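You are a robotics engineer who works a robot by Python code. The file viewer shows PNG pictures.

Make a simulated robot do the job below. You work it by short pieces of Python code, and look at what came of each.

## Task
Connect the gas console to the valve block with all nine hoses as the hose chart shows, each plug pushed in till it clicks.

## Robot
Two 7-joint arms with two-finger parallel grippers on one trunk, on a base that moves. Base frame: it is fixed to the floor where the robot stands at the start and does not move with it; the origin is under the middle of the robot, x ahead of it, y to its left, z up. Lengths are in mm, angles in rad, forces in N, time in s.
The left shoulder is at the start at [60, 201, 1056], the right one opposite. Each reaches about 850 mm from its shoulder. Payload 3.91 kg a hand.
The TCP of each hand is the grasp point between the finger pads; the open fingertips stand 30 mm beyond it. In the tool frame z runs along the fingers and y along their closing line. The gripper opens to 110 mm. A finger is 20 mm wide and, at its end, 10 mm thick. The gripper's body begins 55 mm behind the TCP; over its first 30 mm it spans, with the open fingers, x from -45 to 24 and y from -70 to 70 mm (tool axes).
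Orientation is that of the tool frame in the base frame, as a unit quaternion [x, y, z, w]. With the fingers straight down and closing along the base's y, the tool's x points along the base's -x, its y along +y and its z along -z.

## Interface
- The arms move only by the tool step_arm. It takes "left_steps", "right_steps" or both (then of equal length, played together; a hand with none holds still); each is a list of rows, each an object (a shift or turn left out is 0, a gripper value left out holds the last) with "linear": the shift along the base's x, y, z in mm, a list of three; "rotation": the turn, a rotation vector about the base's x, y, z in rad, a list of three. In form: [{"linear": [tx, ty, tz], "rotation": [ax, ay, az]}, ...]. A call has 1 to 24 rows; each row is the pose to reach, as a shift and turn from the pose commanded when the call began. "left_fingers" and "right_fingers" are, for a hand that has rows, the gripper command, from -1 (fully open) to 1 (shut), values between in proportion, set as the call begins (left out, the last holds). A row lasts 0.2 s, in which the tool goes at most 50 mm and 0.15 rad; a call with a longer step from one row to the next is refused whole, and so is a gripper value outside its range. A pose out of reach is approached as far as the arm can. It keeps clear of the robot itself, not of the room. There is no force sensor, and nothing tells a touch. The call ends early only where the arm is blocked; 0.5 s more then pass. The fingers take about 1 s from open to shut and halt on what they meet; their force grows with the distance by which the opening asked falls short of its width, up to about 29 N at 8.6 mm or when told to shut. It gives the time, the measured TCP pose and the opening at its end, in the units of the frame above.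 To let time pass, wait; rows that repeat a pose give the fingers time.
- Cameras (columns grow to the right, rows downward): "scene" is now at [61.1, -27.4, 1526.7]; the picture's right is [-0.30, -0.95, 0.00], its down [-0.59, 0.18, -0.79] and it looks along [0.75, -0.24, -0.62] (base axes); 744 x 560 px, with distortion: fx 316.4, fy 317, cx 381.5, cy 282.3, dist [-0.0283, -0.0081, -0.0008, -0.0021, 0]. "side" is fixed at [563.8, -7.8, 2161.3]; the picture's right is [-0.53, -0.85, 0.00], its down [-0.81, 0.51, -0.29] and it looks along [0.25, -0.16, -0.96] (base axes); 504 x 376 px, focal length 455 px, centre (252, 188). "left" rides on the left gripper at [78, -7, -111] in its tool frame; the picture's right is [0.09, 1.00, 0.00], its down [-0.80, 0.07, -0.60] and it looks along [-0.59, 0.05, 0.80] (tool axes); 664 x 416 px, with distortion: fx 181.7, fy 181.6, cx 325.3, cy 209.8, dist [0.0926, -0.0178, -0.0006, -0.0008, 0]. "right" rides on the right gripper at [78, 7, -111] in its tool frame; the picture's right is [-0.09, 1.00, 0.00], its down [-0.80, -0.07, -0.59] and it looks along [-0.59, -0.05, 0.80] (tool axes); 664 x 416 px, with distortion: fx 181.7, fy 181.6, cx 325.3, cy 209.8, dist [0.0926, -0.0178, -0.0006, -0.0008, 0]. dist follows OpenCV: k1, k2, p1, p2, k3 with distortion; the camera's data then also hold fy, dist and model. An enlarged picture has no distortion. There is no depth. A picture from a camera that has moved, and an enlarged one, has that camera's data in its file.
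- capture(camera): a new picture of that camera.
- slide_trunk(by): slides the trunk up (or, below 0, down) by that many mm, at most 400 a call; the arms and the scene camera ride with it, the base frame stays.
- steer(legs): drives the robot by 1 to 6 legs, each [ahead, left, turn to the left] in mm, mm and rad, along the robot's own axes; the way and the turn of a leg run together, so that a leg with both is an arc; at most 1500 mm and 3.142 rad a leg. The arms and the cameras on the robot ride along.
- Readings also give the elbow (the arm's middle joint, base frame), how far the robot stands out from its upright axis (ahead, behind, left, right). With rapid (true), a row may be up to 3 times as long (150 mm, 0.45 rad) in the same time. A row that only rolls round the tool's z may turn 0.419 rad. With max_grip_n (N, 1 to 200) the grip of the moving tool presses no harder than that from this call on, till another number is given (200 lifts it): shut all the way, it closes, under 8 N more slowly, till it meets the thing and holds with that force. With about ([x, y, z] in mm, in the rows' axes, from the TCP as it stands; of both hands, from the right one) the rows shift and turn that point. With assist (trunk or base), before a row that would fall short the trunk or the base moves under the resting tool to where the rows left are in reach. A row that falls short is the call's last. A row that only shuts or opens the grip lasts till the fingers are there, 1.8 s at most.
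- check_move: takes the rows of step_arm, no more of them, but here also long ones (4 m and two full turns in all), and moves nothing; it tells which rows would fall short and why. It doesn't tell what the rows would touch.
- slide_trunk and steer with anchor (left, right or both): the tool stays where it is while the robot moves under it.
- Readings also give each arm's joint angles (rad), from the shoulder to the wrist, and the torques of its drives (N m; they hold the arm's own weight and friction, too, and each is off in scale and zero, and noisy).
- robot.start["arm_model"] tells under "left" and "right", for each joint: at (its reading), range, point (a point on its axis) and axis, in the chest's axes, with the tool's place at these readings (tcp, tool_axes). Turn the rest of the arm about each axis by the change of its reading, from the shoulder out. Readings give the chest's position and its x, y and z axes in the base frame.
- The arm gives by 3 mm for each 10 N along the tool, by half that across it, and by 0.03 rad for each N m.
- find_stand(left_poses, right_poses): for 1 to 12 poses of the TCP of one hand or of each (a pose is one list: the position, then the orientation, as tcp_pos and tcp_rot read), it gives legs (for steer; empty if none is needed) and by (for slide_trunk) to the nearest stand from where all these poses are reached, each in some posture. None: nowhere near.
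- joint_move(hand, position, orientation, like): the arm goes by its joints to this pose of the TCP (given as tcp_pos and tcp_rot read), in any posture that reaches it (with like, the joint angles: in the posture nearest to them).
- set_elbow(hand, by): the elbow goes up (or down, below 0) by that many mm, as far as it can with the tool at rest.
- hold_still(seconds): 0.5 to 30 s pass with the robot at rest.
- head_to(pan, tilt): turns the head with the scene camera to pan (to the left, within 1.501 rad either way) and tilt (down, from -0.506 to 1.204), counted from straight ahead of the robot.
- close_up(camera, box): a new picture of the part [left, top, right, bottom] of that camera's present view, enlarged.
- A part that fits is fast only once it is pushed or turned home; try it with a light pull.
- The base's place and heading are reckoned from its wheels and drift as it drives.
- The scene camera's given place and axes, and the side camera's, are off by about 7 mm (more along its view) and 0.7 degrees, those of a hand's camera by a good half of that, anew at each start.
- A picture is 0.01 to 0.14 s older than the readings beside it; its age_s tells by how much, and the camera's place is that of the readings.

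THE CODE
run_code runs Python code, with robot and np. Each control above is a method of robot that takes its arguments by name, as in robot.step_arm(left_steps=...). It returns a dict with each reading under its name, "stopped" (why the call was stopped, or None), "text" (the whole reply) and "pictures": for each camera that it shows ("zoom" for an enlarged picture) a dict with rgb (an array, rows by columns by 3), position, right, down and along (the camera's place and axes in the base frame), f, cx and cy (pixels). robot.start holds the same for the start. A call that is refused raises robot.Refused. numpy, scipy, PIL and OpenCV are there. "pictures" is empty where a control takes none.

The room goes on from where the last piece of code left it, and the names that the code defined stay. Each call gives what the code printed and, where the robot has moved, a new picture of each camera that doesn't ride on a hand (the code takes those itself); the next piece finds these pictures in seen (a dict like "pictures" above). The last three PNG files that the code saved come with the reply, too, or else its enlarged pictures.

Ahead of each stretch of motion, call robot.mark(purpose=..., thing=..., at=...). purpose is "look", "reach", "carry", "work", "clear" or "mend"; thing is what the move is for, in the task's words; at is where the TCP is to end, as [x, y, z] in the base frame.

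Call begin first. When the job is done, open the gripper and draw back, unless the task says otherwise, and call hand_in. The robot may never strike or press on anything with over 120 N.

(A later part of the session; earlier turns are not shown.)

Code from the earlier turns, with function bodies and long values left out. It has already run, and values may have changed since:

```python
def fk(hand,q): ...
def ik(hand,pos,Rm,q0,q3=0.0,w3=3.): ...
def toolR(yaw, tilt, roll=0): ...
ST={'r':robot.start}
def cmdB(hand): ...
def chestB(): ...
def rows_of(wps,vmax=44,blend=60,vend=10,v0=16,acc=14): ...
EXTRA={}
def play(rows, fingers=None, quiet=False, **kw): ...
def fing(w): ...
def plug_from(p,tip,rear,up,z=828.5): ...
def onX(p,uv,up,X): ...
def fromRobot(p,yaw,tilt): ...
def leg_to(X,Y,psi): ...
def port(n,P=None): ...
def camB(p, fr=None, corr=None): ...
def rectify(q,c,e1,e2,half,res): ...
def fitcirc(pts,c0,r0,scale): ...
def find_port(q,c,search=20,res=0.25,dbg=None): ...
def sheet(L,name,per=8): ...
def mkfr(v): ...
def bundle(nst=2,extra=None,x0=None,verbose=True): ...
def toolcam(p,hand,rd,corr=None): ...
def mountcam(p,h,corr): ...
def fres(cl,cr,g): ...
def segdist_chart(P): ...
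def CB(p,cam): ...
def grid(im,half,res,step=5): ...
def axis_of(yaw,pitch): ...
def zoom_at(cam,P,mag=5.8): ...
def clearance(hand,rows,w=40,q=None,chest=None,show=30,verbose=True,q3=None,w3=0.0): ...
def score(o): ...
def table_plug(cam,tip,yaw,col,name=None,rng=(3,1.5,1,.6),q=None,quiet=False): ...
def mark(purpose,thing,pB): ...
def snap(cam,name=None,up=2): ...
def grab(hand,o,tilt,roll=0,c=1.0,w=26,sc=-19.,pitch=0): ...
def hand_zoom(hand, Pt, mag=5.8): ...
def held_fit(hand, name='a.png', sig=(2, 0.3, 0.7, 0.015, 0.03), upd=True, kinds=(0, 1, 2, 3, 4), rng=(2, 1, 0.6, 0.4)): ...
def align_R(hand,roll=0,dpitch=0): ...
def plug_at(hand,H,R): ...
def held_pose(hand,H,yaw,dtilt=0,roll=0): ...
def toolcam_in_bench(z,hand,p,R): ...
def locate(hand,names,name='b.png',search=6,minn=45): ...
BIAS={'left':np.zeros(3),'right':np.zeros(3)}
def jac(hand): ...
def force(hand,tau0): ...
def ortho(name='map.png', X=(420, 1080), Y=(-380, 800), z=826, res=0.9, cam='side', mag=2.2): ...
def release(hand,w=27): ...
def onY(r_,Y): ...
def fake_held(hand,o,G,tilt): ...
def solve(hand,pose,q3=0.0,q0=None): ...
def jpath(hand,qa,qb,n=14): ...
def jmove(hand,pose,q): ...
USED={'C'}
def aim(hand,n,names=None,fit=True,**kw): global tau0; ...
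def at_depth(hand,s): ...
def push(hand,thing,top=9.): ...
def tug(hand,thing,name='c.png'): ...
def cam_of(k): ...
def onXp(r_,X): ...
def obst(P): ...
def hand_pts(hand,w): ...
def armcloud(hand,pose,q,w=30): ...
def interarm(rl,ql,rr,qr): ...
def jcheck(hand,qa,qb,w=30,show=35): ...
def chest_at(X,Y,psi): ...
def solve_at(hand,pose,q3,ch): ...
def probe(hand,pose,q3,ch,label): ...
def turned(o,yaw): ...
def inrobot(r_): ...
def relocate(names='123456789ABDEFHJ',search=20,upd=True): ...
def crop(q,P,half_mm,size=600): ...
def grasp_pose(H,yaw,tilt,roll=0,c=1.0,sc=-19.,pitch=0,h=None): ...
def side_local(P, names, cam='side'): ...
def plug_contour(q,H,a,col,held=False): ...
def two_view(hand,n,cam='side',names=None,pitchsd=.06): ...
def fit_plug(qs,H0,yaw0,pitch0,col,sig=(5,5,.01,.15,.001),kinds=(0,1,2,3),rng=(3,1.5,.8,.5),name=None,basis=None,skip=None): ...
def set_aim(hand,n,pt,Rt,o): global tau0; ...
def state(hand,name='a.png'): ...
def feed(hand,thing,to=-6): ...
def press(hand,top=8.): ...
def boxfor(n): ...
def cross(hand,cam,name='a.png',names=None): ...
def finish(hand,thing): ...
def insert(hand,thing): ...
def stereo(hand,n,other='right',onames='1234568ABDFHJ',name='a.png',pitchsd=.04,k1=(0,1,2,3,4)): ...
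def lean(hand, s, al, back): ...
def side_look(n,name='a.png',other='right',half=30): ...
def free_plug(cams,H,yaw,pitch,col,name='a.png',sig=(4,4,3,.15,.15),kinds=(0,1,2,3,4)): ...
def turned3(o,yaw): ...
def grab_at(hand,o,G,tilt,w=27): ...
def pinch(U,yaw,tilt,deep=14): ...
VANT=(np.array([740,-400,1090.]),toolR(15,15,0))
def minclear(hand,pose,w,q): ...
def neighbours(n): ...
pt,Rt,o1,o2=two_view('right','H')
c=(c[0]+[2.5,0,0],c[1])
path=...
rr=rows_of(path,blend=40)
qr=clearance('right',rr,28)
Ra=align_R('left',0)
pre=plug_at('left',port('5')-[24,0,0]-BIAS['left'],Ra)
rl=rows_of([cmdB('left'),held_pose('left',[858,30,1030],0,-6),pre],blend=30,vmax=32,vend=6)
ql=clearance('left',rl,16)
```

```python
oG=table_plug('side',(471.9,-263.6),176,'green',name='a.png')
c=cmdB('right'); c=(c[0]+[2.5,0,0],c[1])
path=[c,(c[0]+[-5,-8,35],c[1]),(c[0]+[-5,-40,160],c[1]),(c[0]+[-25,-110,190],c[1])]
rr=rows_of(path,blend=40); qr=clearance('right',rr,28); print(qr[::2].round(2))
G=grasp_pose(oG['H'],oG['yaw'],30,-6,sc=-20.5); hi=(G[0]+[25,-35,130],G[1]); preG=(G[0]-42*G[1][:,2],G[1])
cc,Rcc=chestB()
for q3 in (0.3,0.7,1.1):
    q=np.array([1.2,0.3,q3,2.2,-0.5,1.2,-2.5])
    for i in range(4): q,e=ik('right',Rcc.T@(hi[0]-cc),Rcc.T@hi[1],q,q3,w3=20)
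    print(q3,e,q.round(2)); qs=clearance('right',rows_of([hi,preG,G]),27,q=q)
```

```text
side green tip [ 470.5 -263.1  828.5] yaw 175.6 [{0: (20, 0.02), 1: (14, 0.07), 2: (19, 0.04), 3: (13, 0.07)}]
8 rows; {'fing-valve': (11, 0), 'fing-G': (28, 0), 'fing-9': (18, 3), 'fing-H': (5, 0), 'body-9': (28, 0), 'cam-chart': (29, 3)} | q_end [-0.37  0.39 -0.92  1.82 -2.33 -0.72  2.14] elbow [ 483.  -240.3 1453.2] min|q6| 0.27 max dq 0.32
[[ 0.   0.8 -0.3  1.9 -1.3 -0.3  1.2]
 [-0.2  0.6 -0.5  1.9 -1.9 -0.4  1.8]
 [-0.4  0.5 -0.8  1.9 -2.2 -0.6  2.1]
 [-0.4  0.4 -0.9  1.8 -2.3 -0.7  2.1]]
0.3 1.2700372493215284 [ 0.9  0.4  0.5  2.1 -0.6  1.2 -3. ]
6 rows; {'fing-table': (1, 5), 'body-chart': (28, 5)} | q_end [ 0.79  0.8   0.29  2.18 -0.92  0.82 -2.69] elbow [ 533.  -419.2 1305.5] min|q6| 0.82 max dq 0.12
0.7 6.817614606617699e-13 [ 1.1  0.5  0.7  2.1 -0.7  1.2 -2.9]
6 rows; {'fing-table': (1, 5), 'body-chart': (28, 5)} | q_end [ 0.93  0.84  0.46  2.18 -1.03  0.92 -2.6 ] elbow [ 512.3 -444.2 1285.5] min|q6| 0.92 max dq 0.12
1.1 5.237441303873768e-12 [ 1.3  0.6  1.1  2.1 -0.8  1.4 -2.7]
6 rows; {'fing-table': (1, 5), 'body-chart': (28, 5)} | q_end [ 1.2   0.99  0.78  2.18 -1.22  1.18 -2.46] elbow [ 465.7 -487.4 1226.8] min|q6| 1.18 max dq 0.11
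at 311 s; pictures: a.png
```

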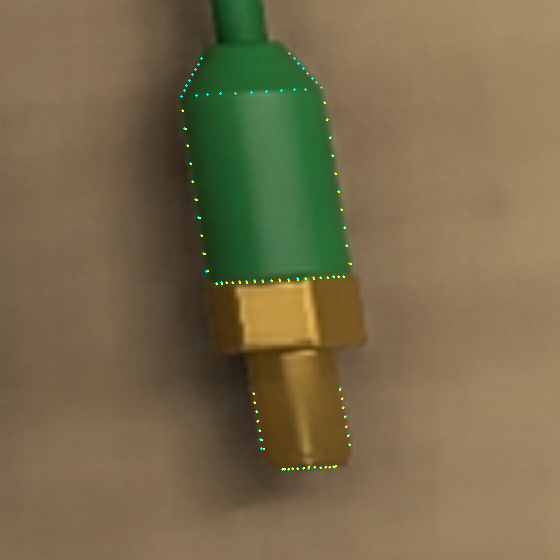

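```python
res=[]
for yaw in (-25,-10,0,10):
  for tilt in (5,12,18):
    for roll in (5,15,25,32):
        path=[c,(c[0]+[-4,-8,28],c[1]),(np.array([812,-200,975.]),toolR(yaw,tilt,roll)),(np.array([800,-235,1065.]),toolR(5,6,12)),(np.array([760,-340,1070.]),toolR(35,12,5))]
        rr=rows_of(path,blend=30); qr=clearance('right',rr,28,verbose=False)
        res.append((np.abs(np.diff(qr,axis=0)).max().round(2),yaw,tilt,roll,qr[-1].round(2).tolist()))
for r_ in sorted(res)[:10]: print(r_)
```

```text
(np.float64(0.29), -25, 18, 32, [-0.33, 0.52, -0.98, 1.64, -2.72, -1.03, 1.78])
(np.float64(0.32), -25, 12, 32, [-0.38, 0.57, -1.08, 1.64, -2.64, -1.05, 1.72])
(np.float64(0.33), -25, 18, 25, [-0.32, 0.51, -0.96, 1.64, -2.74, -1.02, 1.79])
(np.float64(0.34), 10, 18, 5, [-0.39, 0.57, -1.09, 1.64, -2.63, -1.06, 1.71])
(np.float64(0.36), -10, 18, 32, [-0.33, 0.52, -0.99, 1.64, -2.72, -1.03, 1.78])
(np.float64(0.37), -25, 12, 25, [-0.38, 0.56, -1.07, 1.64, -2.65, -1.05, 1.73])
(np.float64(0.37), 10, 18, 32, [-0.3, 0.5, -0.94, 1.64, -2.75, -1.02, 1.8])
(np.float64(0.38), -25, 5, 32, [-0.33, 0.52, -0.99, 1.64, -2.72, -1.03, 1.78])
(np.float64(0.38), 10, 18, 25, [-0.33, 0.52, -0.98, 1.64, -2.72, -1.03, 1.78])
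(np.float64(0.39), -25, 18, 15, [-0.36, 0.54, -1.04, 1.64, -2.68, -1.04, 1.75])
at 311 s; pictures: none, as the robot has not moved
```

```python
cc,Rcc=chestB()
def fkB(hand,q):
    p,R,_=fk(hand,q); return Rcc@p+cc,Rcc@R
up=(c[0]+[-4,-8,28],c[1]); qa=clearance('right',[c,up],28,verbose=False)[-1]; print(qa.round(2))
for tgt,q3 in (((np.array([805,-215,1010.]),toolR(-10,8,14)),0.3),((np.array([805,-215,1030.]),toolR(0,10,10)),0.4),((np.array([805,-225,1040.]),toolR(-20,8,15)),0.2)):
    q=np.array([0.5,0.6,q3,1.8,-0.9,0.6,0.9])
    for i in range(4): q,e=ik('right',Rcc.T@(tgt[0]-cc),Rcc.T@tgt[1],q,q3,w3=20)
    off=up[0]-fkB('right',qa)[0]
    W=[c,up]+[(fkB('right',qa+(q-qa)*s)[0]+off*(1-s),fkB('right',qa+(q-qa)*s)[1]) for s in np.linspace(0.125,1,8)]
    print('target q',q.round(2)); rr=rows_of(W,blend=5); qr=clearance('right',rr,28); print(np.c_[qr.round(2),np.array([p for p,R in rr]).round(0)])
```

```text
[-0.   0.7 -0.3  1.9 -1.5 -0.3  1.3]
target q [ 0.4  0.6  0.3  1.7 -0.4  0.7  0.3]
8 rows; {'fing-console': (28, 2), 'fing-valve': (-8, 2), 'fing-G': (29, 0), 'fing-9': (17, 3), 'fing-H': (4, 0), 'body-9': (16, 2)} | q_end [-0.59  0.83 -1.08  1.74 -2.29 -0.88  2.51] elbow [ 568.7 -125.8 1406.5] min|q6| 0.11 max dq 0.61
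[[   0.     0.8   -0.3    1.9   -1.4   -0.3    1.2  825.  -192.   917. ]
 [   0.     0.7   -0.3    1.9   -1.4   -0.2    1.3  831.  -205.   935. ]
 [  -0.1    0.7   -0.3    1.9   -1.6   -0.1    1.5  845.  -228.   947. ]
 [  -0.4    0.8   -0.8    1.8   -1.9   -0.4    2.1  842.  -243.   962. ]
 [  -0.5    0.9   -1.     1.8   -2.1   -0.6    2.4  829.  -239.   979. ]
 [  -0.6    0.8   -1.1    1.8   -2.2   -0.8    2.5  816.  -228.   994. ]
 [  -0.6    0.8   -1.1    1.8   -2.3   -0.8    2.5  808.  -219.  1005. ]
 [  -0.6    0.8   -1.1    1.7   -2.3   -0.9    2.5  805.  -215.  1010. ]]
target q [ 0.4  0.5  0.4  1.7 -0.5  0.8  0.3]
8 rows; {'fing-console': (27, 2), 'fing-valve': (-7, 2), 'fing-G': (29, 0), 'fing-9': (12, 3), 'fing-H': (4, 0), 'body-9': (18, 2)} | q_end [-0.64  0.79 -1.1   1.73 -2.39 -0.88  2.44] elbow [ 554.4 -125.2 1417.1] min|q6| 0.14 max dq 0.60
[[   0.     0.8   -0.3    1.9   -1.3   -0.3    1.2  825.  -192.   917. ]
 [   0.     0.7   -0.3    1.9   -1.4   -0.2    1.3  831.  -204.   935. ]
 [  -0.1    0.7   -0.4    1.9   -1.6   -0.1    1.6  847.  -225.   951. ]
 [  -0.4    0.8   -0.8    1.8   -2.1   -0.4    2.2  845.  -239.   972. ]
 [  -0.6    0.8   -1.     1.8   -2.2   -0.6    2.4  831.  -236.   994. ]
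 [  -0.6    0.8   -1.1    1.8   -2.3   -0.8    2.4  817.  -226.  1013. ]
 [  -0.6    0.8   -1.1    1.7   -2.4   -0.8    2.4  809.  -218.  1025. ]
 [  -0.6    0.8   -1.1    1.7   -2.4   -0.9    2.4  805.  -215.  1030. ]]
target q [ 0.3  0.5  0.2  1.7 -0.3  0.7  0.4]
9 rows; {'fing-console': (22, 3), 'fing-valve': (-7, 2), 'fing-G': (29, 0), 'fing-9': (4, 4), 'fing-H': (3, 0), 'body-9': (19, 2)} | q_end [ 0.48  0.5   0.47  1.74 -0.52  0.76  0.58] elbow [ 506.3 -349.2 1396.3] min|q6| 0.13 max dq 0.28
[[   0.     0.8   -0.3    1.9   -1.3   -0.3    1.2  825.  -192.   916. ]
 [   0.     0.7   -0.3    1.9   -1.4   -0.2    1.3  829.  -203.   935. ]
 [  -0.     0.7   -0.3    1.9   -1.4   -0.1    1.3  844.  -225.   950. ]
 [   0.2    0.6   -0.     1.9   -1.2    0.1    1.1  849.  -246.   967. ]
 [   0.3    0.6    0.1    1.8   -1.     0.4    0.9  841.  -255.   986. ]
 [   0.4    0.6    0.3    1.8   -0.8    0.5    0.8  828.  -251.  1005. ]
 [   0.4    0.5    0.4    1.8   -0.6    0.7    0.7  815.  -238.  1023. ]
 [   0.5    0.5    0.5    1.8   -0.6    0.7    0.6  808.  -229.  1035. ]
 [   0.5    0.5    0.5    1.7   -0.5    0.8    0.6  805.  -225.  1040. ]]
at 311 s; pictures: none, as the robot has not moved
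```

```python
path=[c,(c[0]+[-5,-8,35],c[1]),(c[0]+[-12,-35,150],c[1]),(c[0]+[-40,-130,175],c[1])]
rr=rows_of(path,blend=40); qr=clearance('right',rr,28)
hi=(G[0]+[25,-50,150],G[1]); q=np.array([1.2,0.3,0.9,2.2,-0.5,1.2,-2.5])
for i in range(4): q,e=ik('right',Rcc.T@(hi[0]-cc),Rcc.T@hi[1],q,0.9,w3=20)
qhi=q; print(qhi.round(2),e); jcheck('right',qr[-1],qhi)
print([np.round(fkB('right',qr[-1]+(qhi-qr[-1])*s)[1][:,2],2).tolist() for s in np.linspace(0,1,7)])
```

```text
8 rows; {'fing-valve': (11, 0), 'fing-G': (29, 0), 'fing-9': (24, 3), 'fing-H': (5, 0), 'body-9': (28, 0), 'cam-chart': (29, 3)} | q_end [-0.27  0.38 -0.89  1.85 -2.29 -0.72  2.04] elbow [ 484.1 -252.  1450.2] min|q6| 0.27 max dq 0.32
[ 1.2  0.5  0.9  2.1 -0.7  1.3 -2.9] 3.096675513835414e-13
joint path {'fing-nextcard': (35, 9)}
[[ 786.9  813.1  817.9  800.1  762.2  709.9  650.8  592.2  538.9]
 [-317.8 -339.8 -368.8 -396.1 -412.4 -411.4 -391.9 -358.3 -319.2]
 [1077.3 1060.1 1040.  1016.   990.9  970.8  963.1  973.5 1004.4]]
[[0.5, 0.28, -0.82], [0.64, 0.09, -0.76], [0.62, -0.13, -0.77], [0.43, -0.28, -0.86], [0.12, -0.28, -0.95], [-0.21, -0.12, -0.97], [-0.49, 0.13, -0.86]]
at 311 s; pictures: none, as the robot has not moved
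```

```python
mark('clear','black plug in port H',rr[-1][0]); release('right',28); play({'right':rr})
Ra=align_R('left',0); pre=plug_at('left',port('5')-[24,0,0]-BIAS['left'],Ra)
rl=rows_of([cmdB('left'),held_pose('left',[858,30,1030],0,-6),pre],blend=30,vmax=32,vend=6)
mark('carry','black hose to port 5',pre[0]); play({'left':rl})
held_fit('left','c.png',sig=(2,.3,.7,.015,.05))
pt,Rt,o1,o2=two_view('left','5')
```

```text
right t 314.1 tcpB [ 786.6 -317.6 1076.8] err [-0.3  0.1 -0.5] roterr(mrad) [-2.5 -0.5 -2.6] w 28.4 q [-0.23  0.36 -0.81  1.85 -2.34 -0.7   2.08] elbowB [ 473.9 -259.8 1449.2] chest z 1143.9
left t 315.8 tcpB [ 844.3   -4.6 1016.6] err [ 0.8  1.6 -0.1] roterr(mrad) [ 0.6 -0.1 -0.4] w 15.6 q [ 0.07  1.17  0.99  1.6  -1.71  1.28  1.44] elbowB [ 667.   292.7 1261.7] chest z 1144.4
held: dH [ 3.5 -0.5  0.3] dtip [ 3.5 -0.7  0.5] yaw -0.6 pitch 0.8 [{0: (11, 0.05), 1: (4, -0.13), 2: (18, -0.02), 3: (13, 0.01), 4: (2, -0.01)}]
locate [('1', 144, 0.3), ('2', 144, 0.1), ('4', 131, 0.2), ('5', 78, 1.6), ('6', 144, 0.2), ('8', 144, 0.5), ('A', 144, 0.0), ('B', 124, 0.2), ('C', 111, 0.5), ('D', 144, 0.2), ('E', 78, 0.4), ('F', 111, 0.3), ('G', 112, 0.2), ('H', 100, 0.5), ('J', 144, 0.2), ('3', 109, 0.2), ('7', 108, 0.5)] true-cmd [-1.8  0.7  0.1  3.  -0.5 -2. ] sd [0.1 0.1 0.1 0.3 0.9 0.4]
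side local shift px [[0.1, 0.0], [0.1, -0.0], [0.0, -0.0], [-0.0, -0.0], [0.0, -0.0]]
hand only: tip [-10.3   0.1  -0.9] yaw -0.5 pitch 0.6 [{1: (6, -0.1), 2: (19, -0.0), 3: (13, 0.01), 4: (2, 0.01)}]
two views: tip [-10.4   0.1  -0.8] yaw -0.4 pitch 0.5 [{1: (3, -0.15), 2: (19, -0.0), 3: (13, -0.03), 4: (2, -0.02)}, {1: (11, 0.02), 2: (14, 0.01), 3: (12, 0.02), 4: (1, 0.41)}]
at 316 s; pictures: scene, side, c.png, a.png
```

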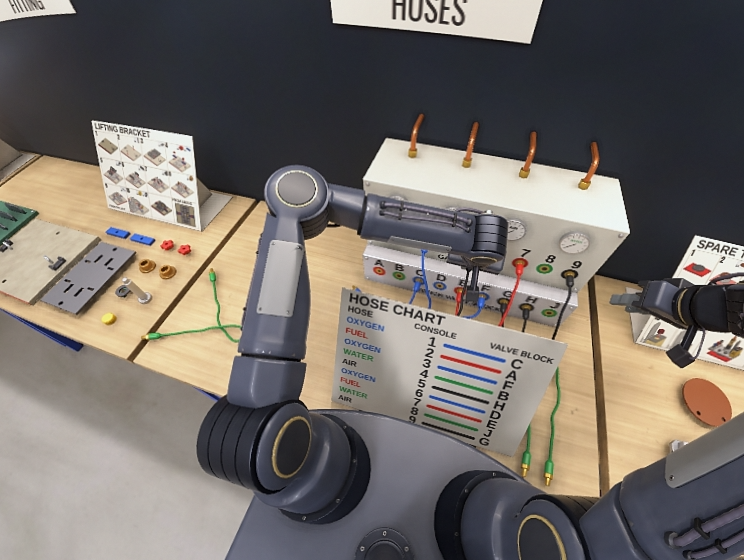

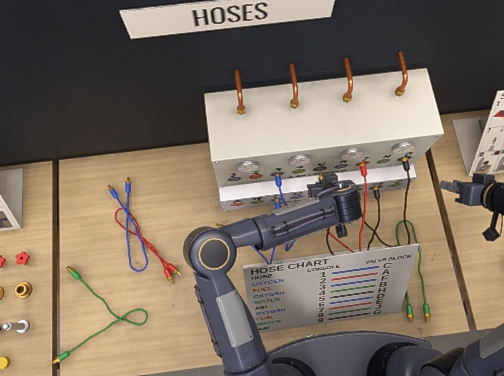

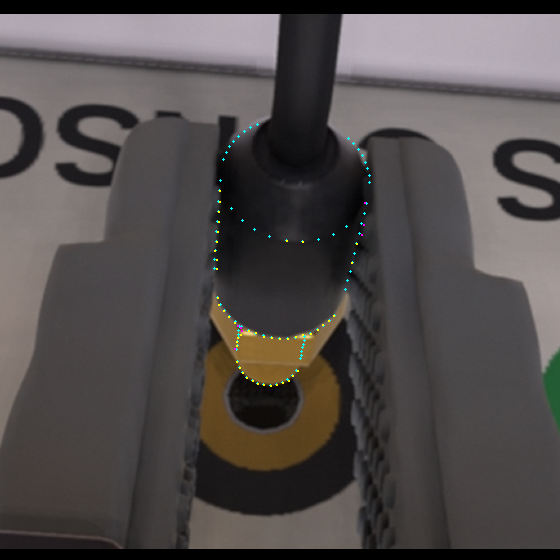

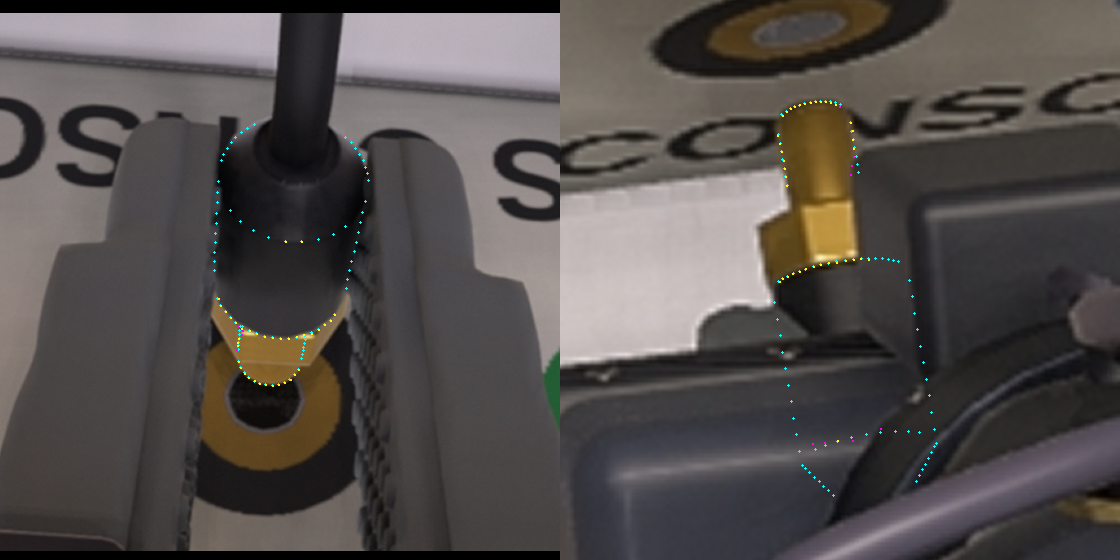

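```python
set_aim('left','5',pt,Rt,o2)
insert('left','black plug into port 5')
```

```text
locate [('1', 144, 0.2), ('2', 144, 0.1), ('4', 144, 0.2), ('6', 144, 0.4), ('8', 144, 0.5), ('A', 144, 0.1), ('B', 92, 0.5), ('C', 112, 0.4), ('D', 144, 0.0), ('E', 80, 0.4), ('F', 112, 0.2), ('G', 113, 0.2), ('H', 113, 0.6), ('J', 137, 0.1), ('3', 111, 0.1), ('7', 109, 0.5)] true-cmd [-3.6  0.7  0.6  2.7  1.5 -3.1] sd [0.1 0.1 0.1 0.3 0.8 0.4]
H-port [-7.8  0.1  0.4] slip [-0.1  0.   0. ] pitch -0.0 depth -7.13 [{2: (19, -0.01), 4: (2, -0.0)}] F [ 3.7 -0.5 -1.2] lag 1.7
Traceback (most recent call last):
  File "code75", line 70, in press
    play({hand:[at_depth(hand,s) for s in (-2,2,5.5,top)]},quiet=True); return state(hand,'b.png')
                                                                               ~~~~~^^^^^^^^^^^^^^
  File "code75", line 56, in state
    p2,R2=locate(hand,[x for x in neighbours(n) if x!=str(n)],name=None,search=12)
          ~~~~~~^^^^^^^^^^^^^^^^^^^^^^^^^^^^^^^^^^^^^^^^^^^^^^^^^^^^^^^^^^^^^^^^^^
  File "code31", line 14, in locate
    d=find_port(toolcam_in_bench(z,hand,p0,R0),c,search=search,res=0.2,dbg=dbg)
  File "code17", line 59, in find_port
    m=int(23/res); x0,y0=int(cc[0]),int(cc[1]); dbg.append(cv2.resize(d[y0-m:y0+m,x0-m:x0+m],(150,150)))
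                                                           ~~~~~~~~~~^^^^^^^^^^^^^^^^^^^^^^^^^^^^^^^^^^
cv2.error: OpenCV(4.12.0) /io/opencv/modules/imgproc/src/resize.cpp:4208: error: (-215:Assertion failed) !ssize.empty() in function 'resize'
at 318 s; pictures: scene, side, a.png
```

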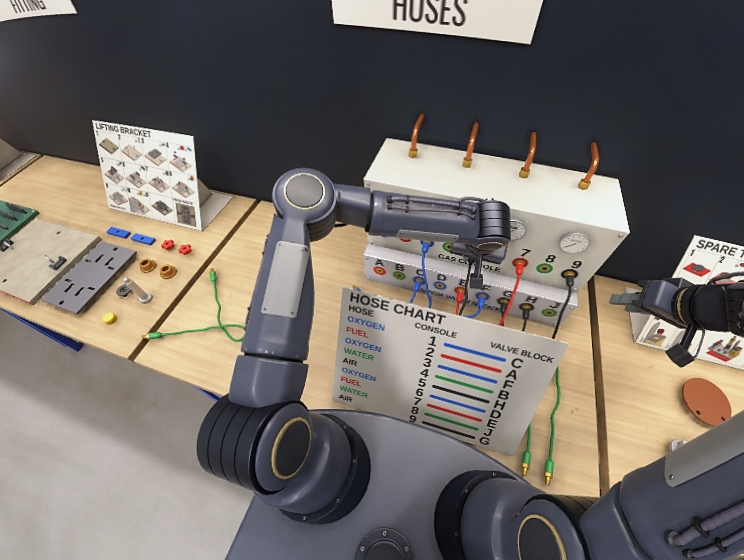

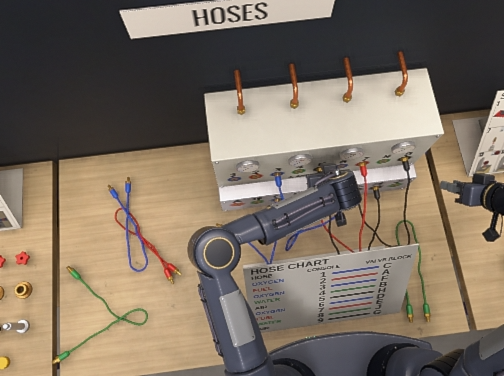

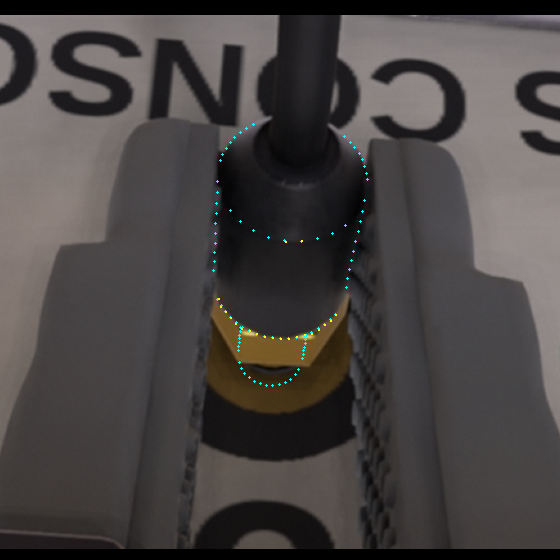

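```python
_find_port=find_port
def find_port(*a,**k):
    try: return _find_port(*a,**k)
    except Exception as e: return None
d=state('left','b.png')
if d>-0.9:
    d2=tug('left','black plug in port 5')
    if d2>d-0.7: print('HOLDS'); USED.add('5'); EXTRA['5']=boxfor('5')
```

```text
locate [('1', 144, 0.1), ('2', 144, 0.2), ('4', 144, 0.1), ('6', 144, 0.3), ('8', 144, 0.5), ('3', 112, 0.3), ('7', 111, 0.8)] true-cmd [-10.1   0.7   0.5   5.2  -0.1  -1.4] sd [0.1 0.1 0.1 0.4 6.  0.6]
H-port [-0.1  0.   0.4] slip [0.2 0.  0. ] pitch 0.7 depth 0.60 [{2: (19, 0.0)}] F [17.4 -2.7 -0.4] lag 8.2
err [ 3.1  1.  -0.9]
locate [('1', 144, 0.1), ('2', 144, 0.0), ('4', 144, 0.2), ('6', 144, 0.1), ('8', 144, 0.4), ('A', 144, 0.0), ('B', 82, 0.4), ('C', 116, 0.4), ('D', 144, 0.3), ('E', 79, 0.3), ('F', 114, 0.1), ('G', 113, 0.1), ('H', 116, 0.4), ('J', 128, 0.5), ('3', 111, 0.2), ('7', 103, 0.2)] true-cmd [ 1.4  0.7  0.3  2.9 -6.8 -0.8] sd [0.1 0.1 0.  0.3 0.8 0.4]
H-port [-0.3  0.   0.3] slip [-0. -0.  0.] pitch 0.5 depth 0.14 [{2: (19, -0.01), 4: (2, 0.0)}] F [-8.  -0.7  0.1] lag -3.1
HOLDS
at 319 s; pictures: scene, side, b.png, c.png
```

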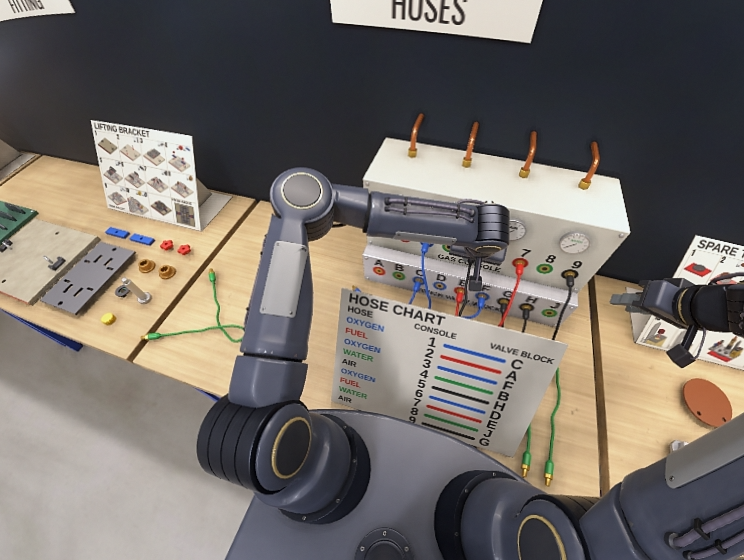

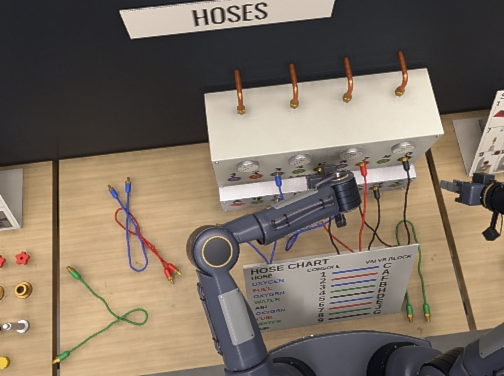

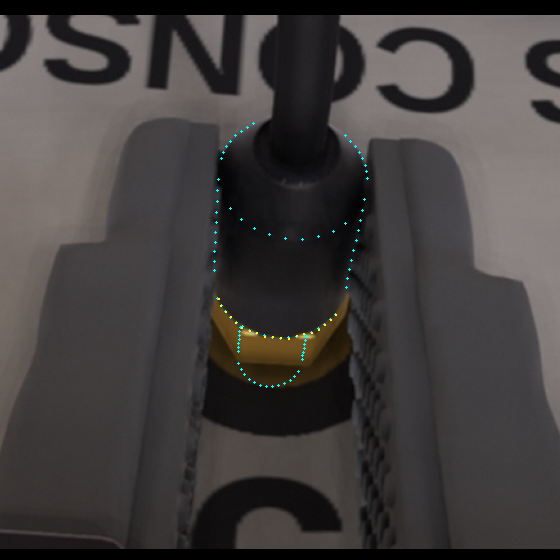

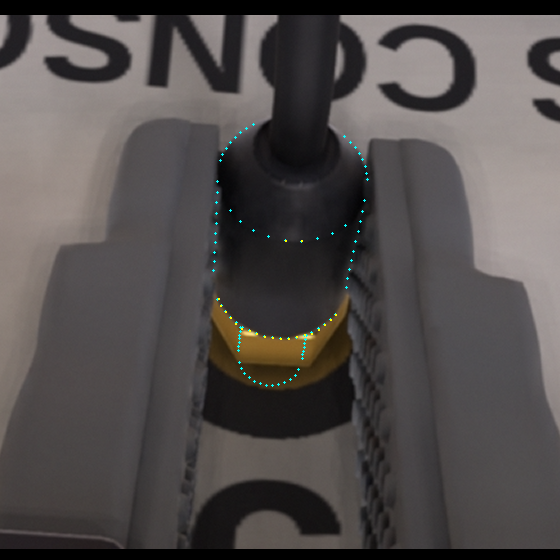

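```python
oB=table_plug('side',(985,610),25,'blue',name='a.png')
GB=grasp_pose(oB['H'],oB['yaw'],21,0,sc=-20); preB=(GB[0]-45*GB[1][:,2],GB[1])
c=cmdB('left'); c=(c[0]+[2.5,0,0],c[1])
path=[c,(c[0]-42*c[1][:,2]+[-6,0,0],c[1]),(np.array([835,120,1062.]),toolR(5,14)),(np.array([835,330,1050.]),toolR(15,14)),(preB[0]+[-20,-30,45],toolR(24,20)),preB]
rl=rows_of(path,blend=50); ql=clearance('left',rl,27); clearance('left',[GB],26,q=ql[-1])
mark('clear','black plug in port 5',path[1][0]); release('left',27)
mark('reach','blue hose plug',GB[0]); play({'left':rl})
oBH=table_plug('left',oB['tip'],oB['yaw'],'blue',name='b.png')
ortho('map.png',X=(600,1000),Y=(-380,330),res=0.6,mag=4)
```

```text
side blue tip [983.5 610.1 828.5] yaw 28.5 [{0: (20, 0.04), 1: (14, 0.04), 2: (19, 0.02), 3: (13, 0.04)}]
18 rows; {'fing-console': (19, 0), 'fing-5': (4, 0), 'body-console': (27, 0), 'body-gauge': (20, 6)} | q_end [ 0.89  1.29  1.08  0.77 -1.5   1.04  0.38] elbow [ 564.4  495.2 1144.7] min|q6| 1.04 max dq 0.15
1 rows; {'fing-table': (1, 0)} | q_end [ 0.82  1.39  1.03  0.58 -1.46  0.98  0.27] elbow [ 587.8  474.3 1115.8] min|q6| 0.98 max dq 0.00
left t 324.7 tcpB [931.7 582.  895.8] err [0.5 0.3 0.9] roterr(mrad) [ 5.5  5.3 -1.7] w 26.6 q [ 0.89  1.28  1.05  0.78 -1.49  1.03  0.39] elbowB [ 564.1  496.3 1150.8] chest z 1143.7
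left blue tip [983.  610.1 828.5] yaw 28.6 [{0: (20, -0.07), 1: (8, 0.04), 2: (19, -0.0), 3: (10, 0.21)}]
at 325 s; pictures: scene, side, a.png, b.png, map.png
```

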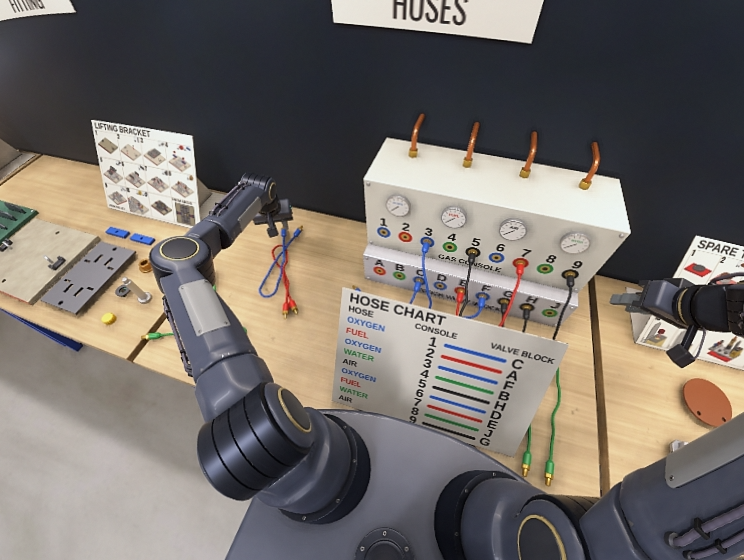

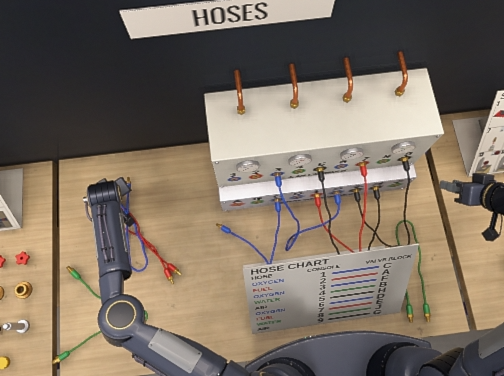

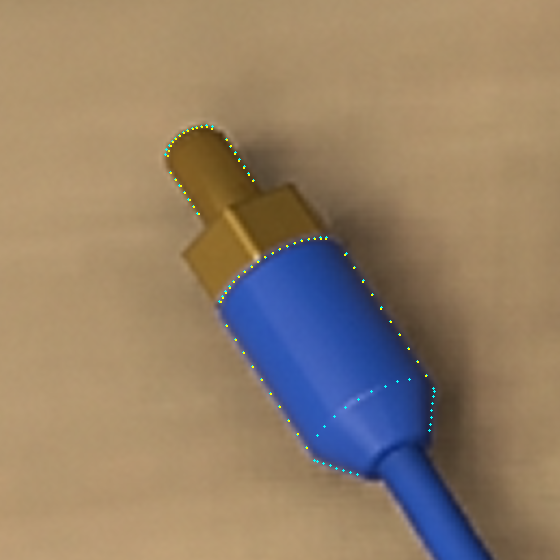

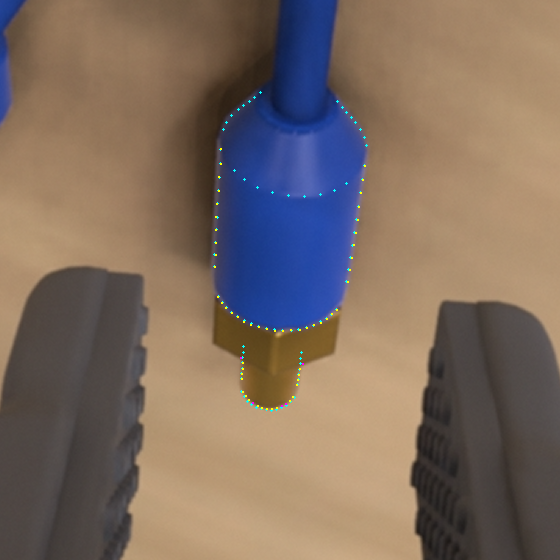

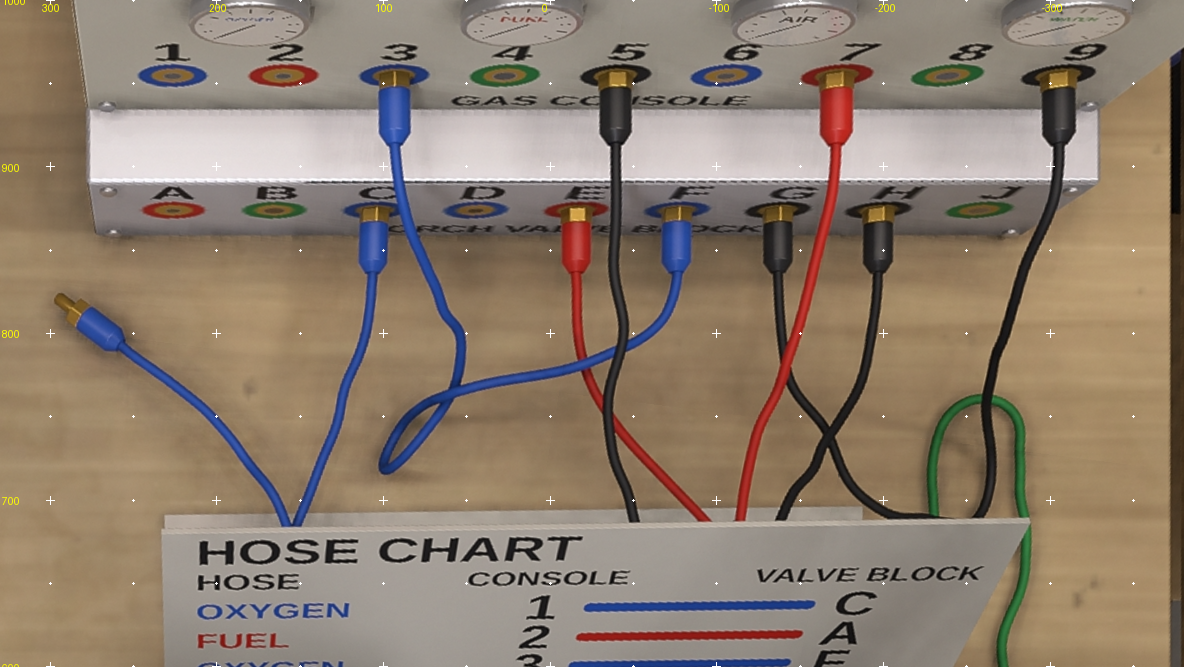

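```python
TG=22
G=grasp_pose(oG['H'],oG['yaw'],TG,-6,sc=-20); preG=(G[0]-42*G[1][:,2],G[1]); hi=(G[0]+[35,-50,160],G[1])
q=np.array([1.2,0.3,1.0,2.2,-0.5,1.2,-2.5])
for i in range(4): q,e=ik('right',Rcc.T@(hi[0]-cc),Rcc.T@hi[1],q,1.05,w3=20)
qhi=q; print(qhi.round(2),e); jcheck('right',np.array(ST['r']['right_joint angles']),qhi)
qs=clearance('right',rows_of([hi,preG,G]),27,q=qhi); print(qs[[0,-1]].round(2))
fake_held('right',oG,G,TG)
for roll in (22,28):
    P=plug_at('right',port('J')-[24,0,0],align_R('right',roll))
    path=[G,(G[0]+[5,-15,60],G[1]),held_pose('right',[520,-350,1020],160,0),held_pose('right',[640,-400,1220],100,12),held_pose('right',[800,-430,1350],30,20),held_pose('right',[860,-420,1290],0,15),held_pose('right',[840,-350,1050],0,0,5),held_pose('right',[830,-310,910],0,0,roll-5),P,(P[0]+[24,0,0],P[1])]
    rows=rows_of(path); q2=clearance('right',rows,16,q=qs[-1])
print(q2[::3].round(2))
```

```text
[ 1.4  0.4  1.1  2.1 -0.7  1.2 -3. ] 2.984249097818153e-13
joint path {}
[[ 785.2  810.   814.7  798.3  762.8  713.4  656.6  598.8  544.4]
 [-317.9 -337.2 -364.7 -391.8 -409.1 -409.9 -392.5 -360.1 -319.6]
 [1078.6 1066.2 1051.2 1032.  1010.7  992.5  983.9  990.4 1014.9]]
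7 rows; {'fing-table': (1, 6), 'body-chart': (29, 6)} | q_end [ 1.13  0.85  0.65  2.27 -1.26  0.91 -2.45] elbow [ 467.9 -469.6 1273.7] min|q6| 0.91 max dq 0.13
[[ 1.4  0.4  1.   2.1 -0.7  1.2 -2.9]
 [ 1.1  0.8  0.7  2.3 -1.3  0.9 -2.5]]
39 rows; {'fing-valve': (7, 38), 'fing-table': (17, 0), 'body-valve': (28, 38), 'body-9': (19, 38)} | q_end [ 0.7   0.84  0.46  1.71 -0.48  0.33 -0.01] elbow [ 552.3 -406.9 1299.6] min|q6| 0.30 max dq 0.20
39 rows; {'fing-valve': (7, 38), 'fing-table': (17, 0), 'body-valve': (25, 38), 'body-9': (27, 38)} | q_end [ 0.82  0.89  0.57  1.68 -0.37  0.39 -0.14] elbow [ 540.  -430.1 1276.8] min|q6| 0.37 max dq 0.20
[[ 1.1  0.8  0.7  2.3 -1.2  0.9 -2.5]
 [ 1.4  0.4  0.9  2.2 -0.8  1.1 -2.8]
 [ 1.5  0.2  1.   1.9 -0.5  1.4 -2.9]
 [ 1.4  0.3  1.   1.6 -0.3  1.7 -2.6]
 [ 1.3  0.3  0.9  1.2 -0.1  1.9 -2.3]
 [ 1.3  0.3  0.9  1.1  0.   1.9 -1.9]
 [ 1.2  0.3  0.8  1.   0.1  1.8 -1.5]
 [ 1.1  0.3  0.8  0.9  0.1  1.6 -1.1]
 [ 1.   0.2  0.7  1.1 -0.   1.2 -0.7]
 [ 0.9  0.2  0.7  1.4 -0.3  1.  -0.3]
 [ 0.8  0.3  0.6  1.6 -0.4  0.8 -0.1]
 [ 0.9  0.6  0.6  1.7 -0.4  0.6 -0.1]
 [ 0.9  0.8  0.6  1.8 -0.4  0.4 -0.2]]
at 325 s; pictures: none, as the robot has not moved
```

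```python
hi=(G[0]+[35,-50,155],toolR(160,TG,-4)); q=qhi.copy()
for i in range(4): q,e=ik('right',Rcc.T@(hi[0]-cc),Rcc.T@hi[1],q,1.05,w3=20)
qhi=q; print(qhi.round(2),e); jcheck('right',np.array(ST['r']['right_joint angles']),qhi)
mark('reach','green hose plug',G[0]); r=jmove('right',hi,qhi)
if not r['stopped']:
    rows=rows_of([cmdB('right'),preG],vmax=34,vend=7); clearance('right',rows,27)
    play({'right':rows},fingers={'right':fing(27)} if False else None)
    oH=table_plug('right',oG['tip'],oG['yaw'],'green',name='a.png'); snap('right','b.png',1.5)
```

```text
[ 1.4  0.4  1.1  2.1 -0.6  1.2 -2.8] 5.821973598513796e-13
joint path {}
[[ 785.2  809.   812.7  795.1  758.6  708.6  652.2  596.   544.4]
 [-317.9 -338.8 -368.1 -396.7 -414.8 -415.6 -397.1 -362.7 -319.6]
 [1078.6 1065.6 1049.9 1029.8 1007.5  988.5  979.2  985.4 1009.9]]
right t 331.3 tcpB [ 545.9 -320.  1010.3] err [-0.4 -0.9  0.3] roterr(mrad) [-4.1  3.  -3. ] w 28.4 q [ 1.4   0.34  1.01  2.13 -0.59  1.18 -2.8 ] elbowB [ 379.  -388.4 1404.7] chest z 1143.9
6 rows; {} | q_end [ 1.14  0.74  0.75  2.26 -1.08  0.98 -2.55] elbow [ 453.6 -457.3 1307.9] min|q6| 0.98 max dq 0.12
right t 332.9 tcpB [ 526.  -275.4  894.3] err [-0.6 -1.1  0.6] roterr(mrad) [-1.9 -0.1  1.6] w 28.4 q [ 1.15  0.74  0.76  2.26 -1.09  0.98 -2.56] elbowB [ 450.1 -457.  1308. ] chest z 1144.2
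right green tip [ 470.2 -264.1  828.5] yaw 175.6 [{0: (10, -0.17), 1: (10, -0.05), 2: (19, -0.03), 3: (13, -0.08)}]
at 333 s; pictures: scene, side, a.png, b.png
```

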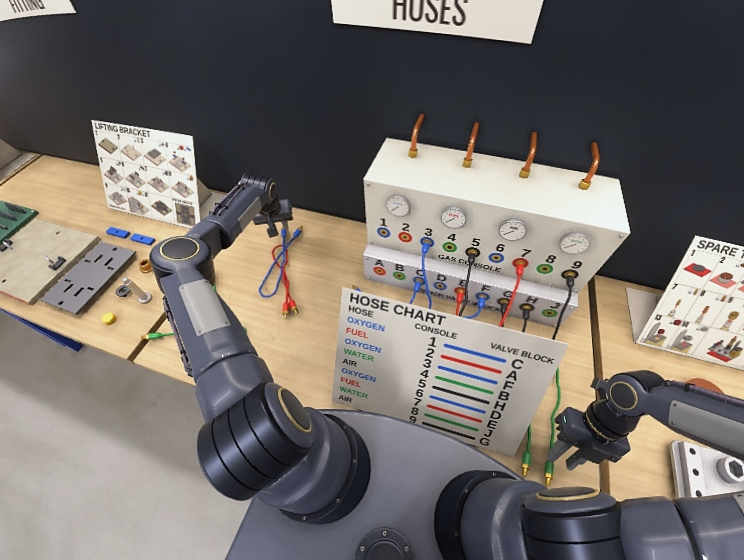

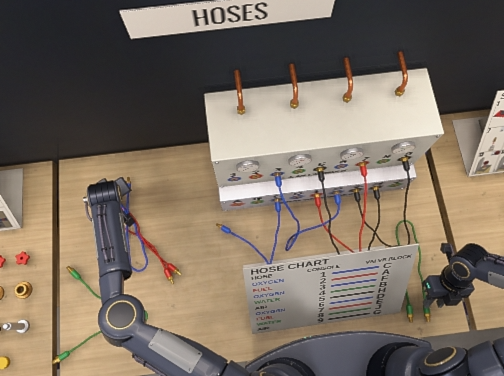

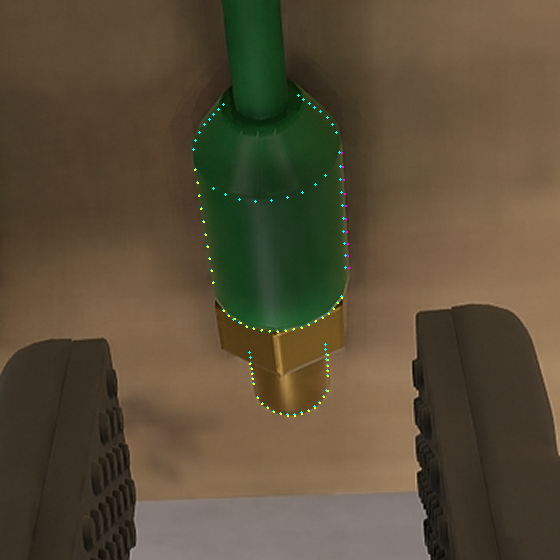

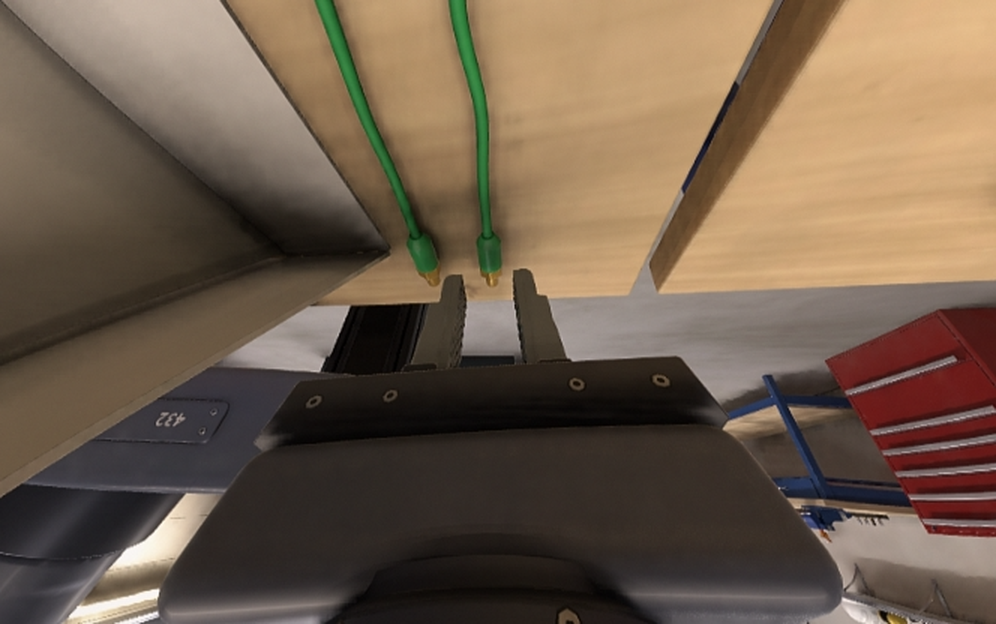

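```python
G=grasp_pose(oH['H'],oH['yaw'],TG,-6,sc=-19.5)
if grab_at('right',oH,G,TG,w=27):
    path=[G,(G[0]+[0,-15,55],toolR(172,TG,-5)),held_pose('right',[500,-350,1010],150,3),held_pose('right',[570,-400,1200],110,12)]
    rows=rows_of(path,vmax=38); qs=clearance('right',rows,16); print(qs[:,6].min())
    if qs[:,6].min()>-2.95:
        mark('carry','green hose to port J',port('J')-[52,0,-25]); play({'right':rows})
        held_fit('right','b.png',sig=(2,.3,.7,.015,.05))
```

```text
down err [-0.1 -0.6 -0.2]
right t 335.3 tcpB [ 510.8 -271.2  855.7] err [ 0.4 -1.2  0.7] roterr(mrad) [-1.   6.1  3.1] w 16.8 q [ 1.13  0.84  0.64  2.28 -1.25  0.91 -2.46] elbowB [ 464.9 -468.8 1275.6] chest z 1144.2
14 rows; {'fing-table': (16, 0)} | q_end [ 1.49  0.22  0.9   1.35 -0.11  1.93 -2.48] elbow [ 365.7 -360.5 1428.3] min|q6| 0.92 max dq 0.15
-2.8621913431927437
right t 338.5 tcpB [ 579.6 -429.4 1221.4] err [-1.1  0.2  0.9] roterr(mrad) [ 3.2 -0.8  0.2] w 16.8 q [ 1.5   0.23  0.91  1.35 -0.11  1.94 -2.49] elbowB [ 363.4 -359.1 1429.6] chest z 1143.9
held: dH [-4.   0.2  0.8] dtip [-4.   0.3  0.7] yaw 0.6 pitch -0.2 [{0: (17, -0.01), 1: (6, -0.06), 2: (19, -0.02), 3: (13, 0.01), 4: (4, -0.12)}]
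at 339 s; pictures: scene, side, b.png
```

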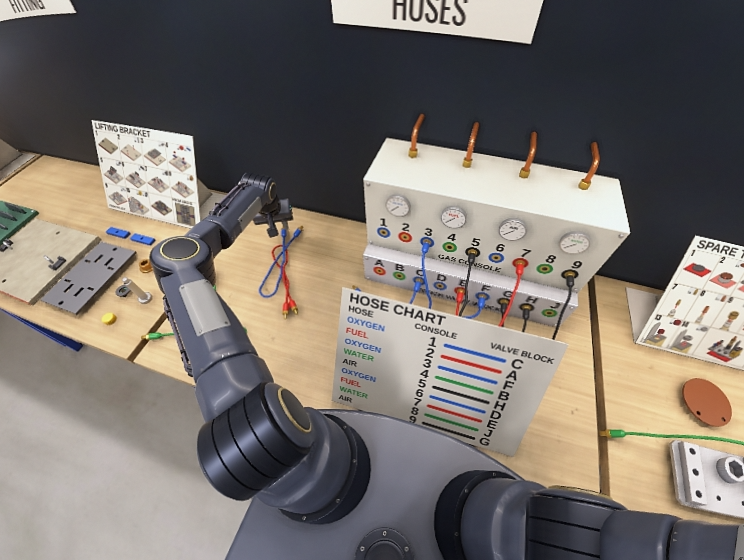

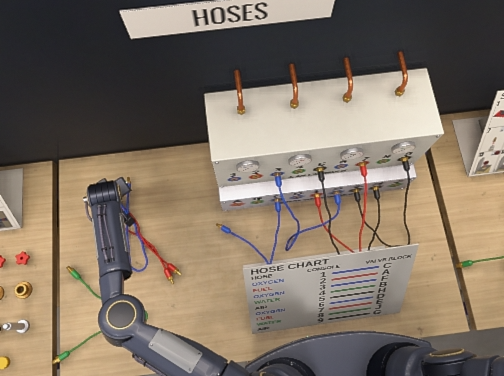

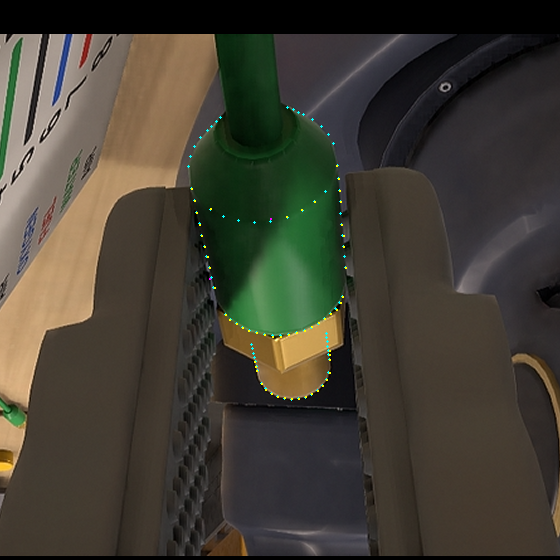

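```python
path=[cmdB('right'),held_pose('right',[650,-400,1350],85,20),held_pose('right',[790,-410,1385],30,22),held_pose('right',[850,-415,1375],0,20)]
rows=rows_of(path,vmax=40,v0=10,vend=7,acc=7,blend=60); qs=clearance('right',rows,16); print(qs[::3].round(2))
if np.abs(qs[:,5]).max()<1.99 and qs[:,3].min()>0.4:
    play({'right':rows}); snap('right','a.png',1.5)
```

```text
21 rows; {'reach-': (-31, 5)} | q_end [ 0.99  0.22  0.98  1.02 -0.4   1.22 -0.24] elbow [ 399.5 -345.8 1433.1] min|q6| 1.22 max dq 0.28
[[ 1.5  0.2  0.9  1.3 -0.1  2.  -2.4]
 [ 1.6  0.3  1.1  1.2 -0.   2.  -2.1]
 [ 1.5  0.4  1.4  0.9 -0.   2.  -1.5]
 [ 1.3  0.4  1.2  0.8 -0.   1.9 -1.2]
 [ 1.3  0.3  1.2  0.9 -0.   1.6 -1. ]
 [ 1.2  0.2  1.1  1.  -0.1  1.4 -0.7]
 [ 1.   0.2  1.   1.  -0.3  1.2 -0.3]]
at 339 s; pictures: none, as the robot has not moved
```

```python
path=[cmdB('right'),held_pose('right',[640,-400,1320],70,10,-18),held_pose('right',[780,-410,1385],25,18,-12),held_pose('right',[850,-415,1375],0,20)]
rows=rows_of(path,vmax=40,v0=10,vend=7,acc=7,blend=60); qs=clearance('right',rows,16); print(qs[::3].round(2))
if np.abs(qs[:,5]).max()<1.99 and qs[:,3].min()>0.4:
    play({'right':rows}); snap('right','a.png',1.5)
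```

```text
21 rows; {} | q_end [ 1.02  0.23  1.04  1.02 -0.43  1.23 -0.22] elbow [ 399.5 -349.6 1430.8] min|q6| 1.23 max dq 0.24
[[ 1.5  0.2  0.9  1.3 -0.1  1.9 -2.5]
 [ 1.6  0.1  0.9  1.3  0.1  1.9 -2.4]
 [ 1.7 -0.1  0.8  1.3  0.4  1.8 -2.3]
 [ 1.7 -0.1  0.8  1.2  0.5  1.6 -1.9]
 [ 1.7 -0.1  1.   1.2  0.4  1.4 -1.4]
 [ 1.4  0.1  1.1  1.1 -0.1  1.3 -0.7]
 [ 1.1  0.2  1.1  1.  -0.4  1.2 -0.3]]
right t 343.5 tcpB [ 819.7 -415.2 1391.8] err [-0.3  0.   0.2] roterr(mrad) [-4.4 -0.8 -1.8] w 16.8 q [ 1.06  0.23  1.1   1.02 -0.45  1.23 -0.21] elbowB [ 394.5 -353.  1430. ] chest z 1144.0
at 344 s; pictures: scene, side, a.png
```

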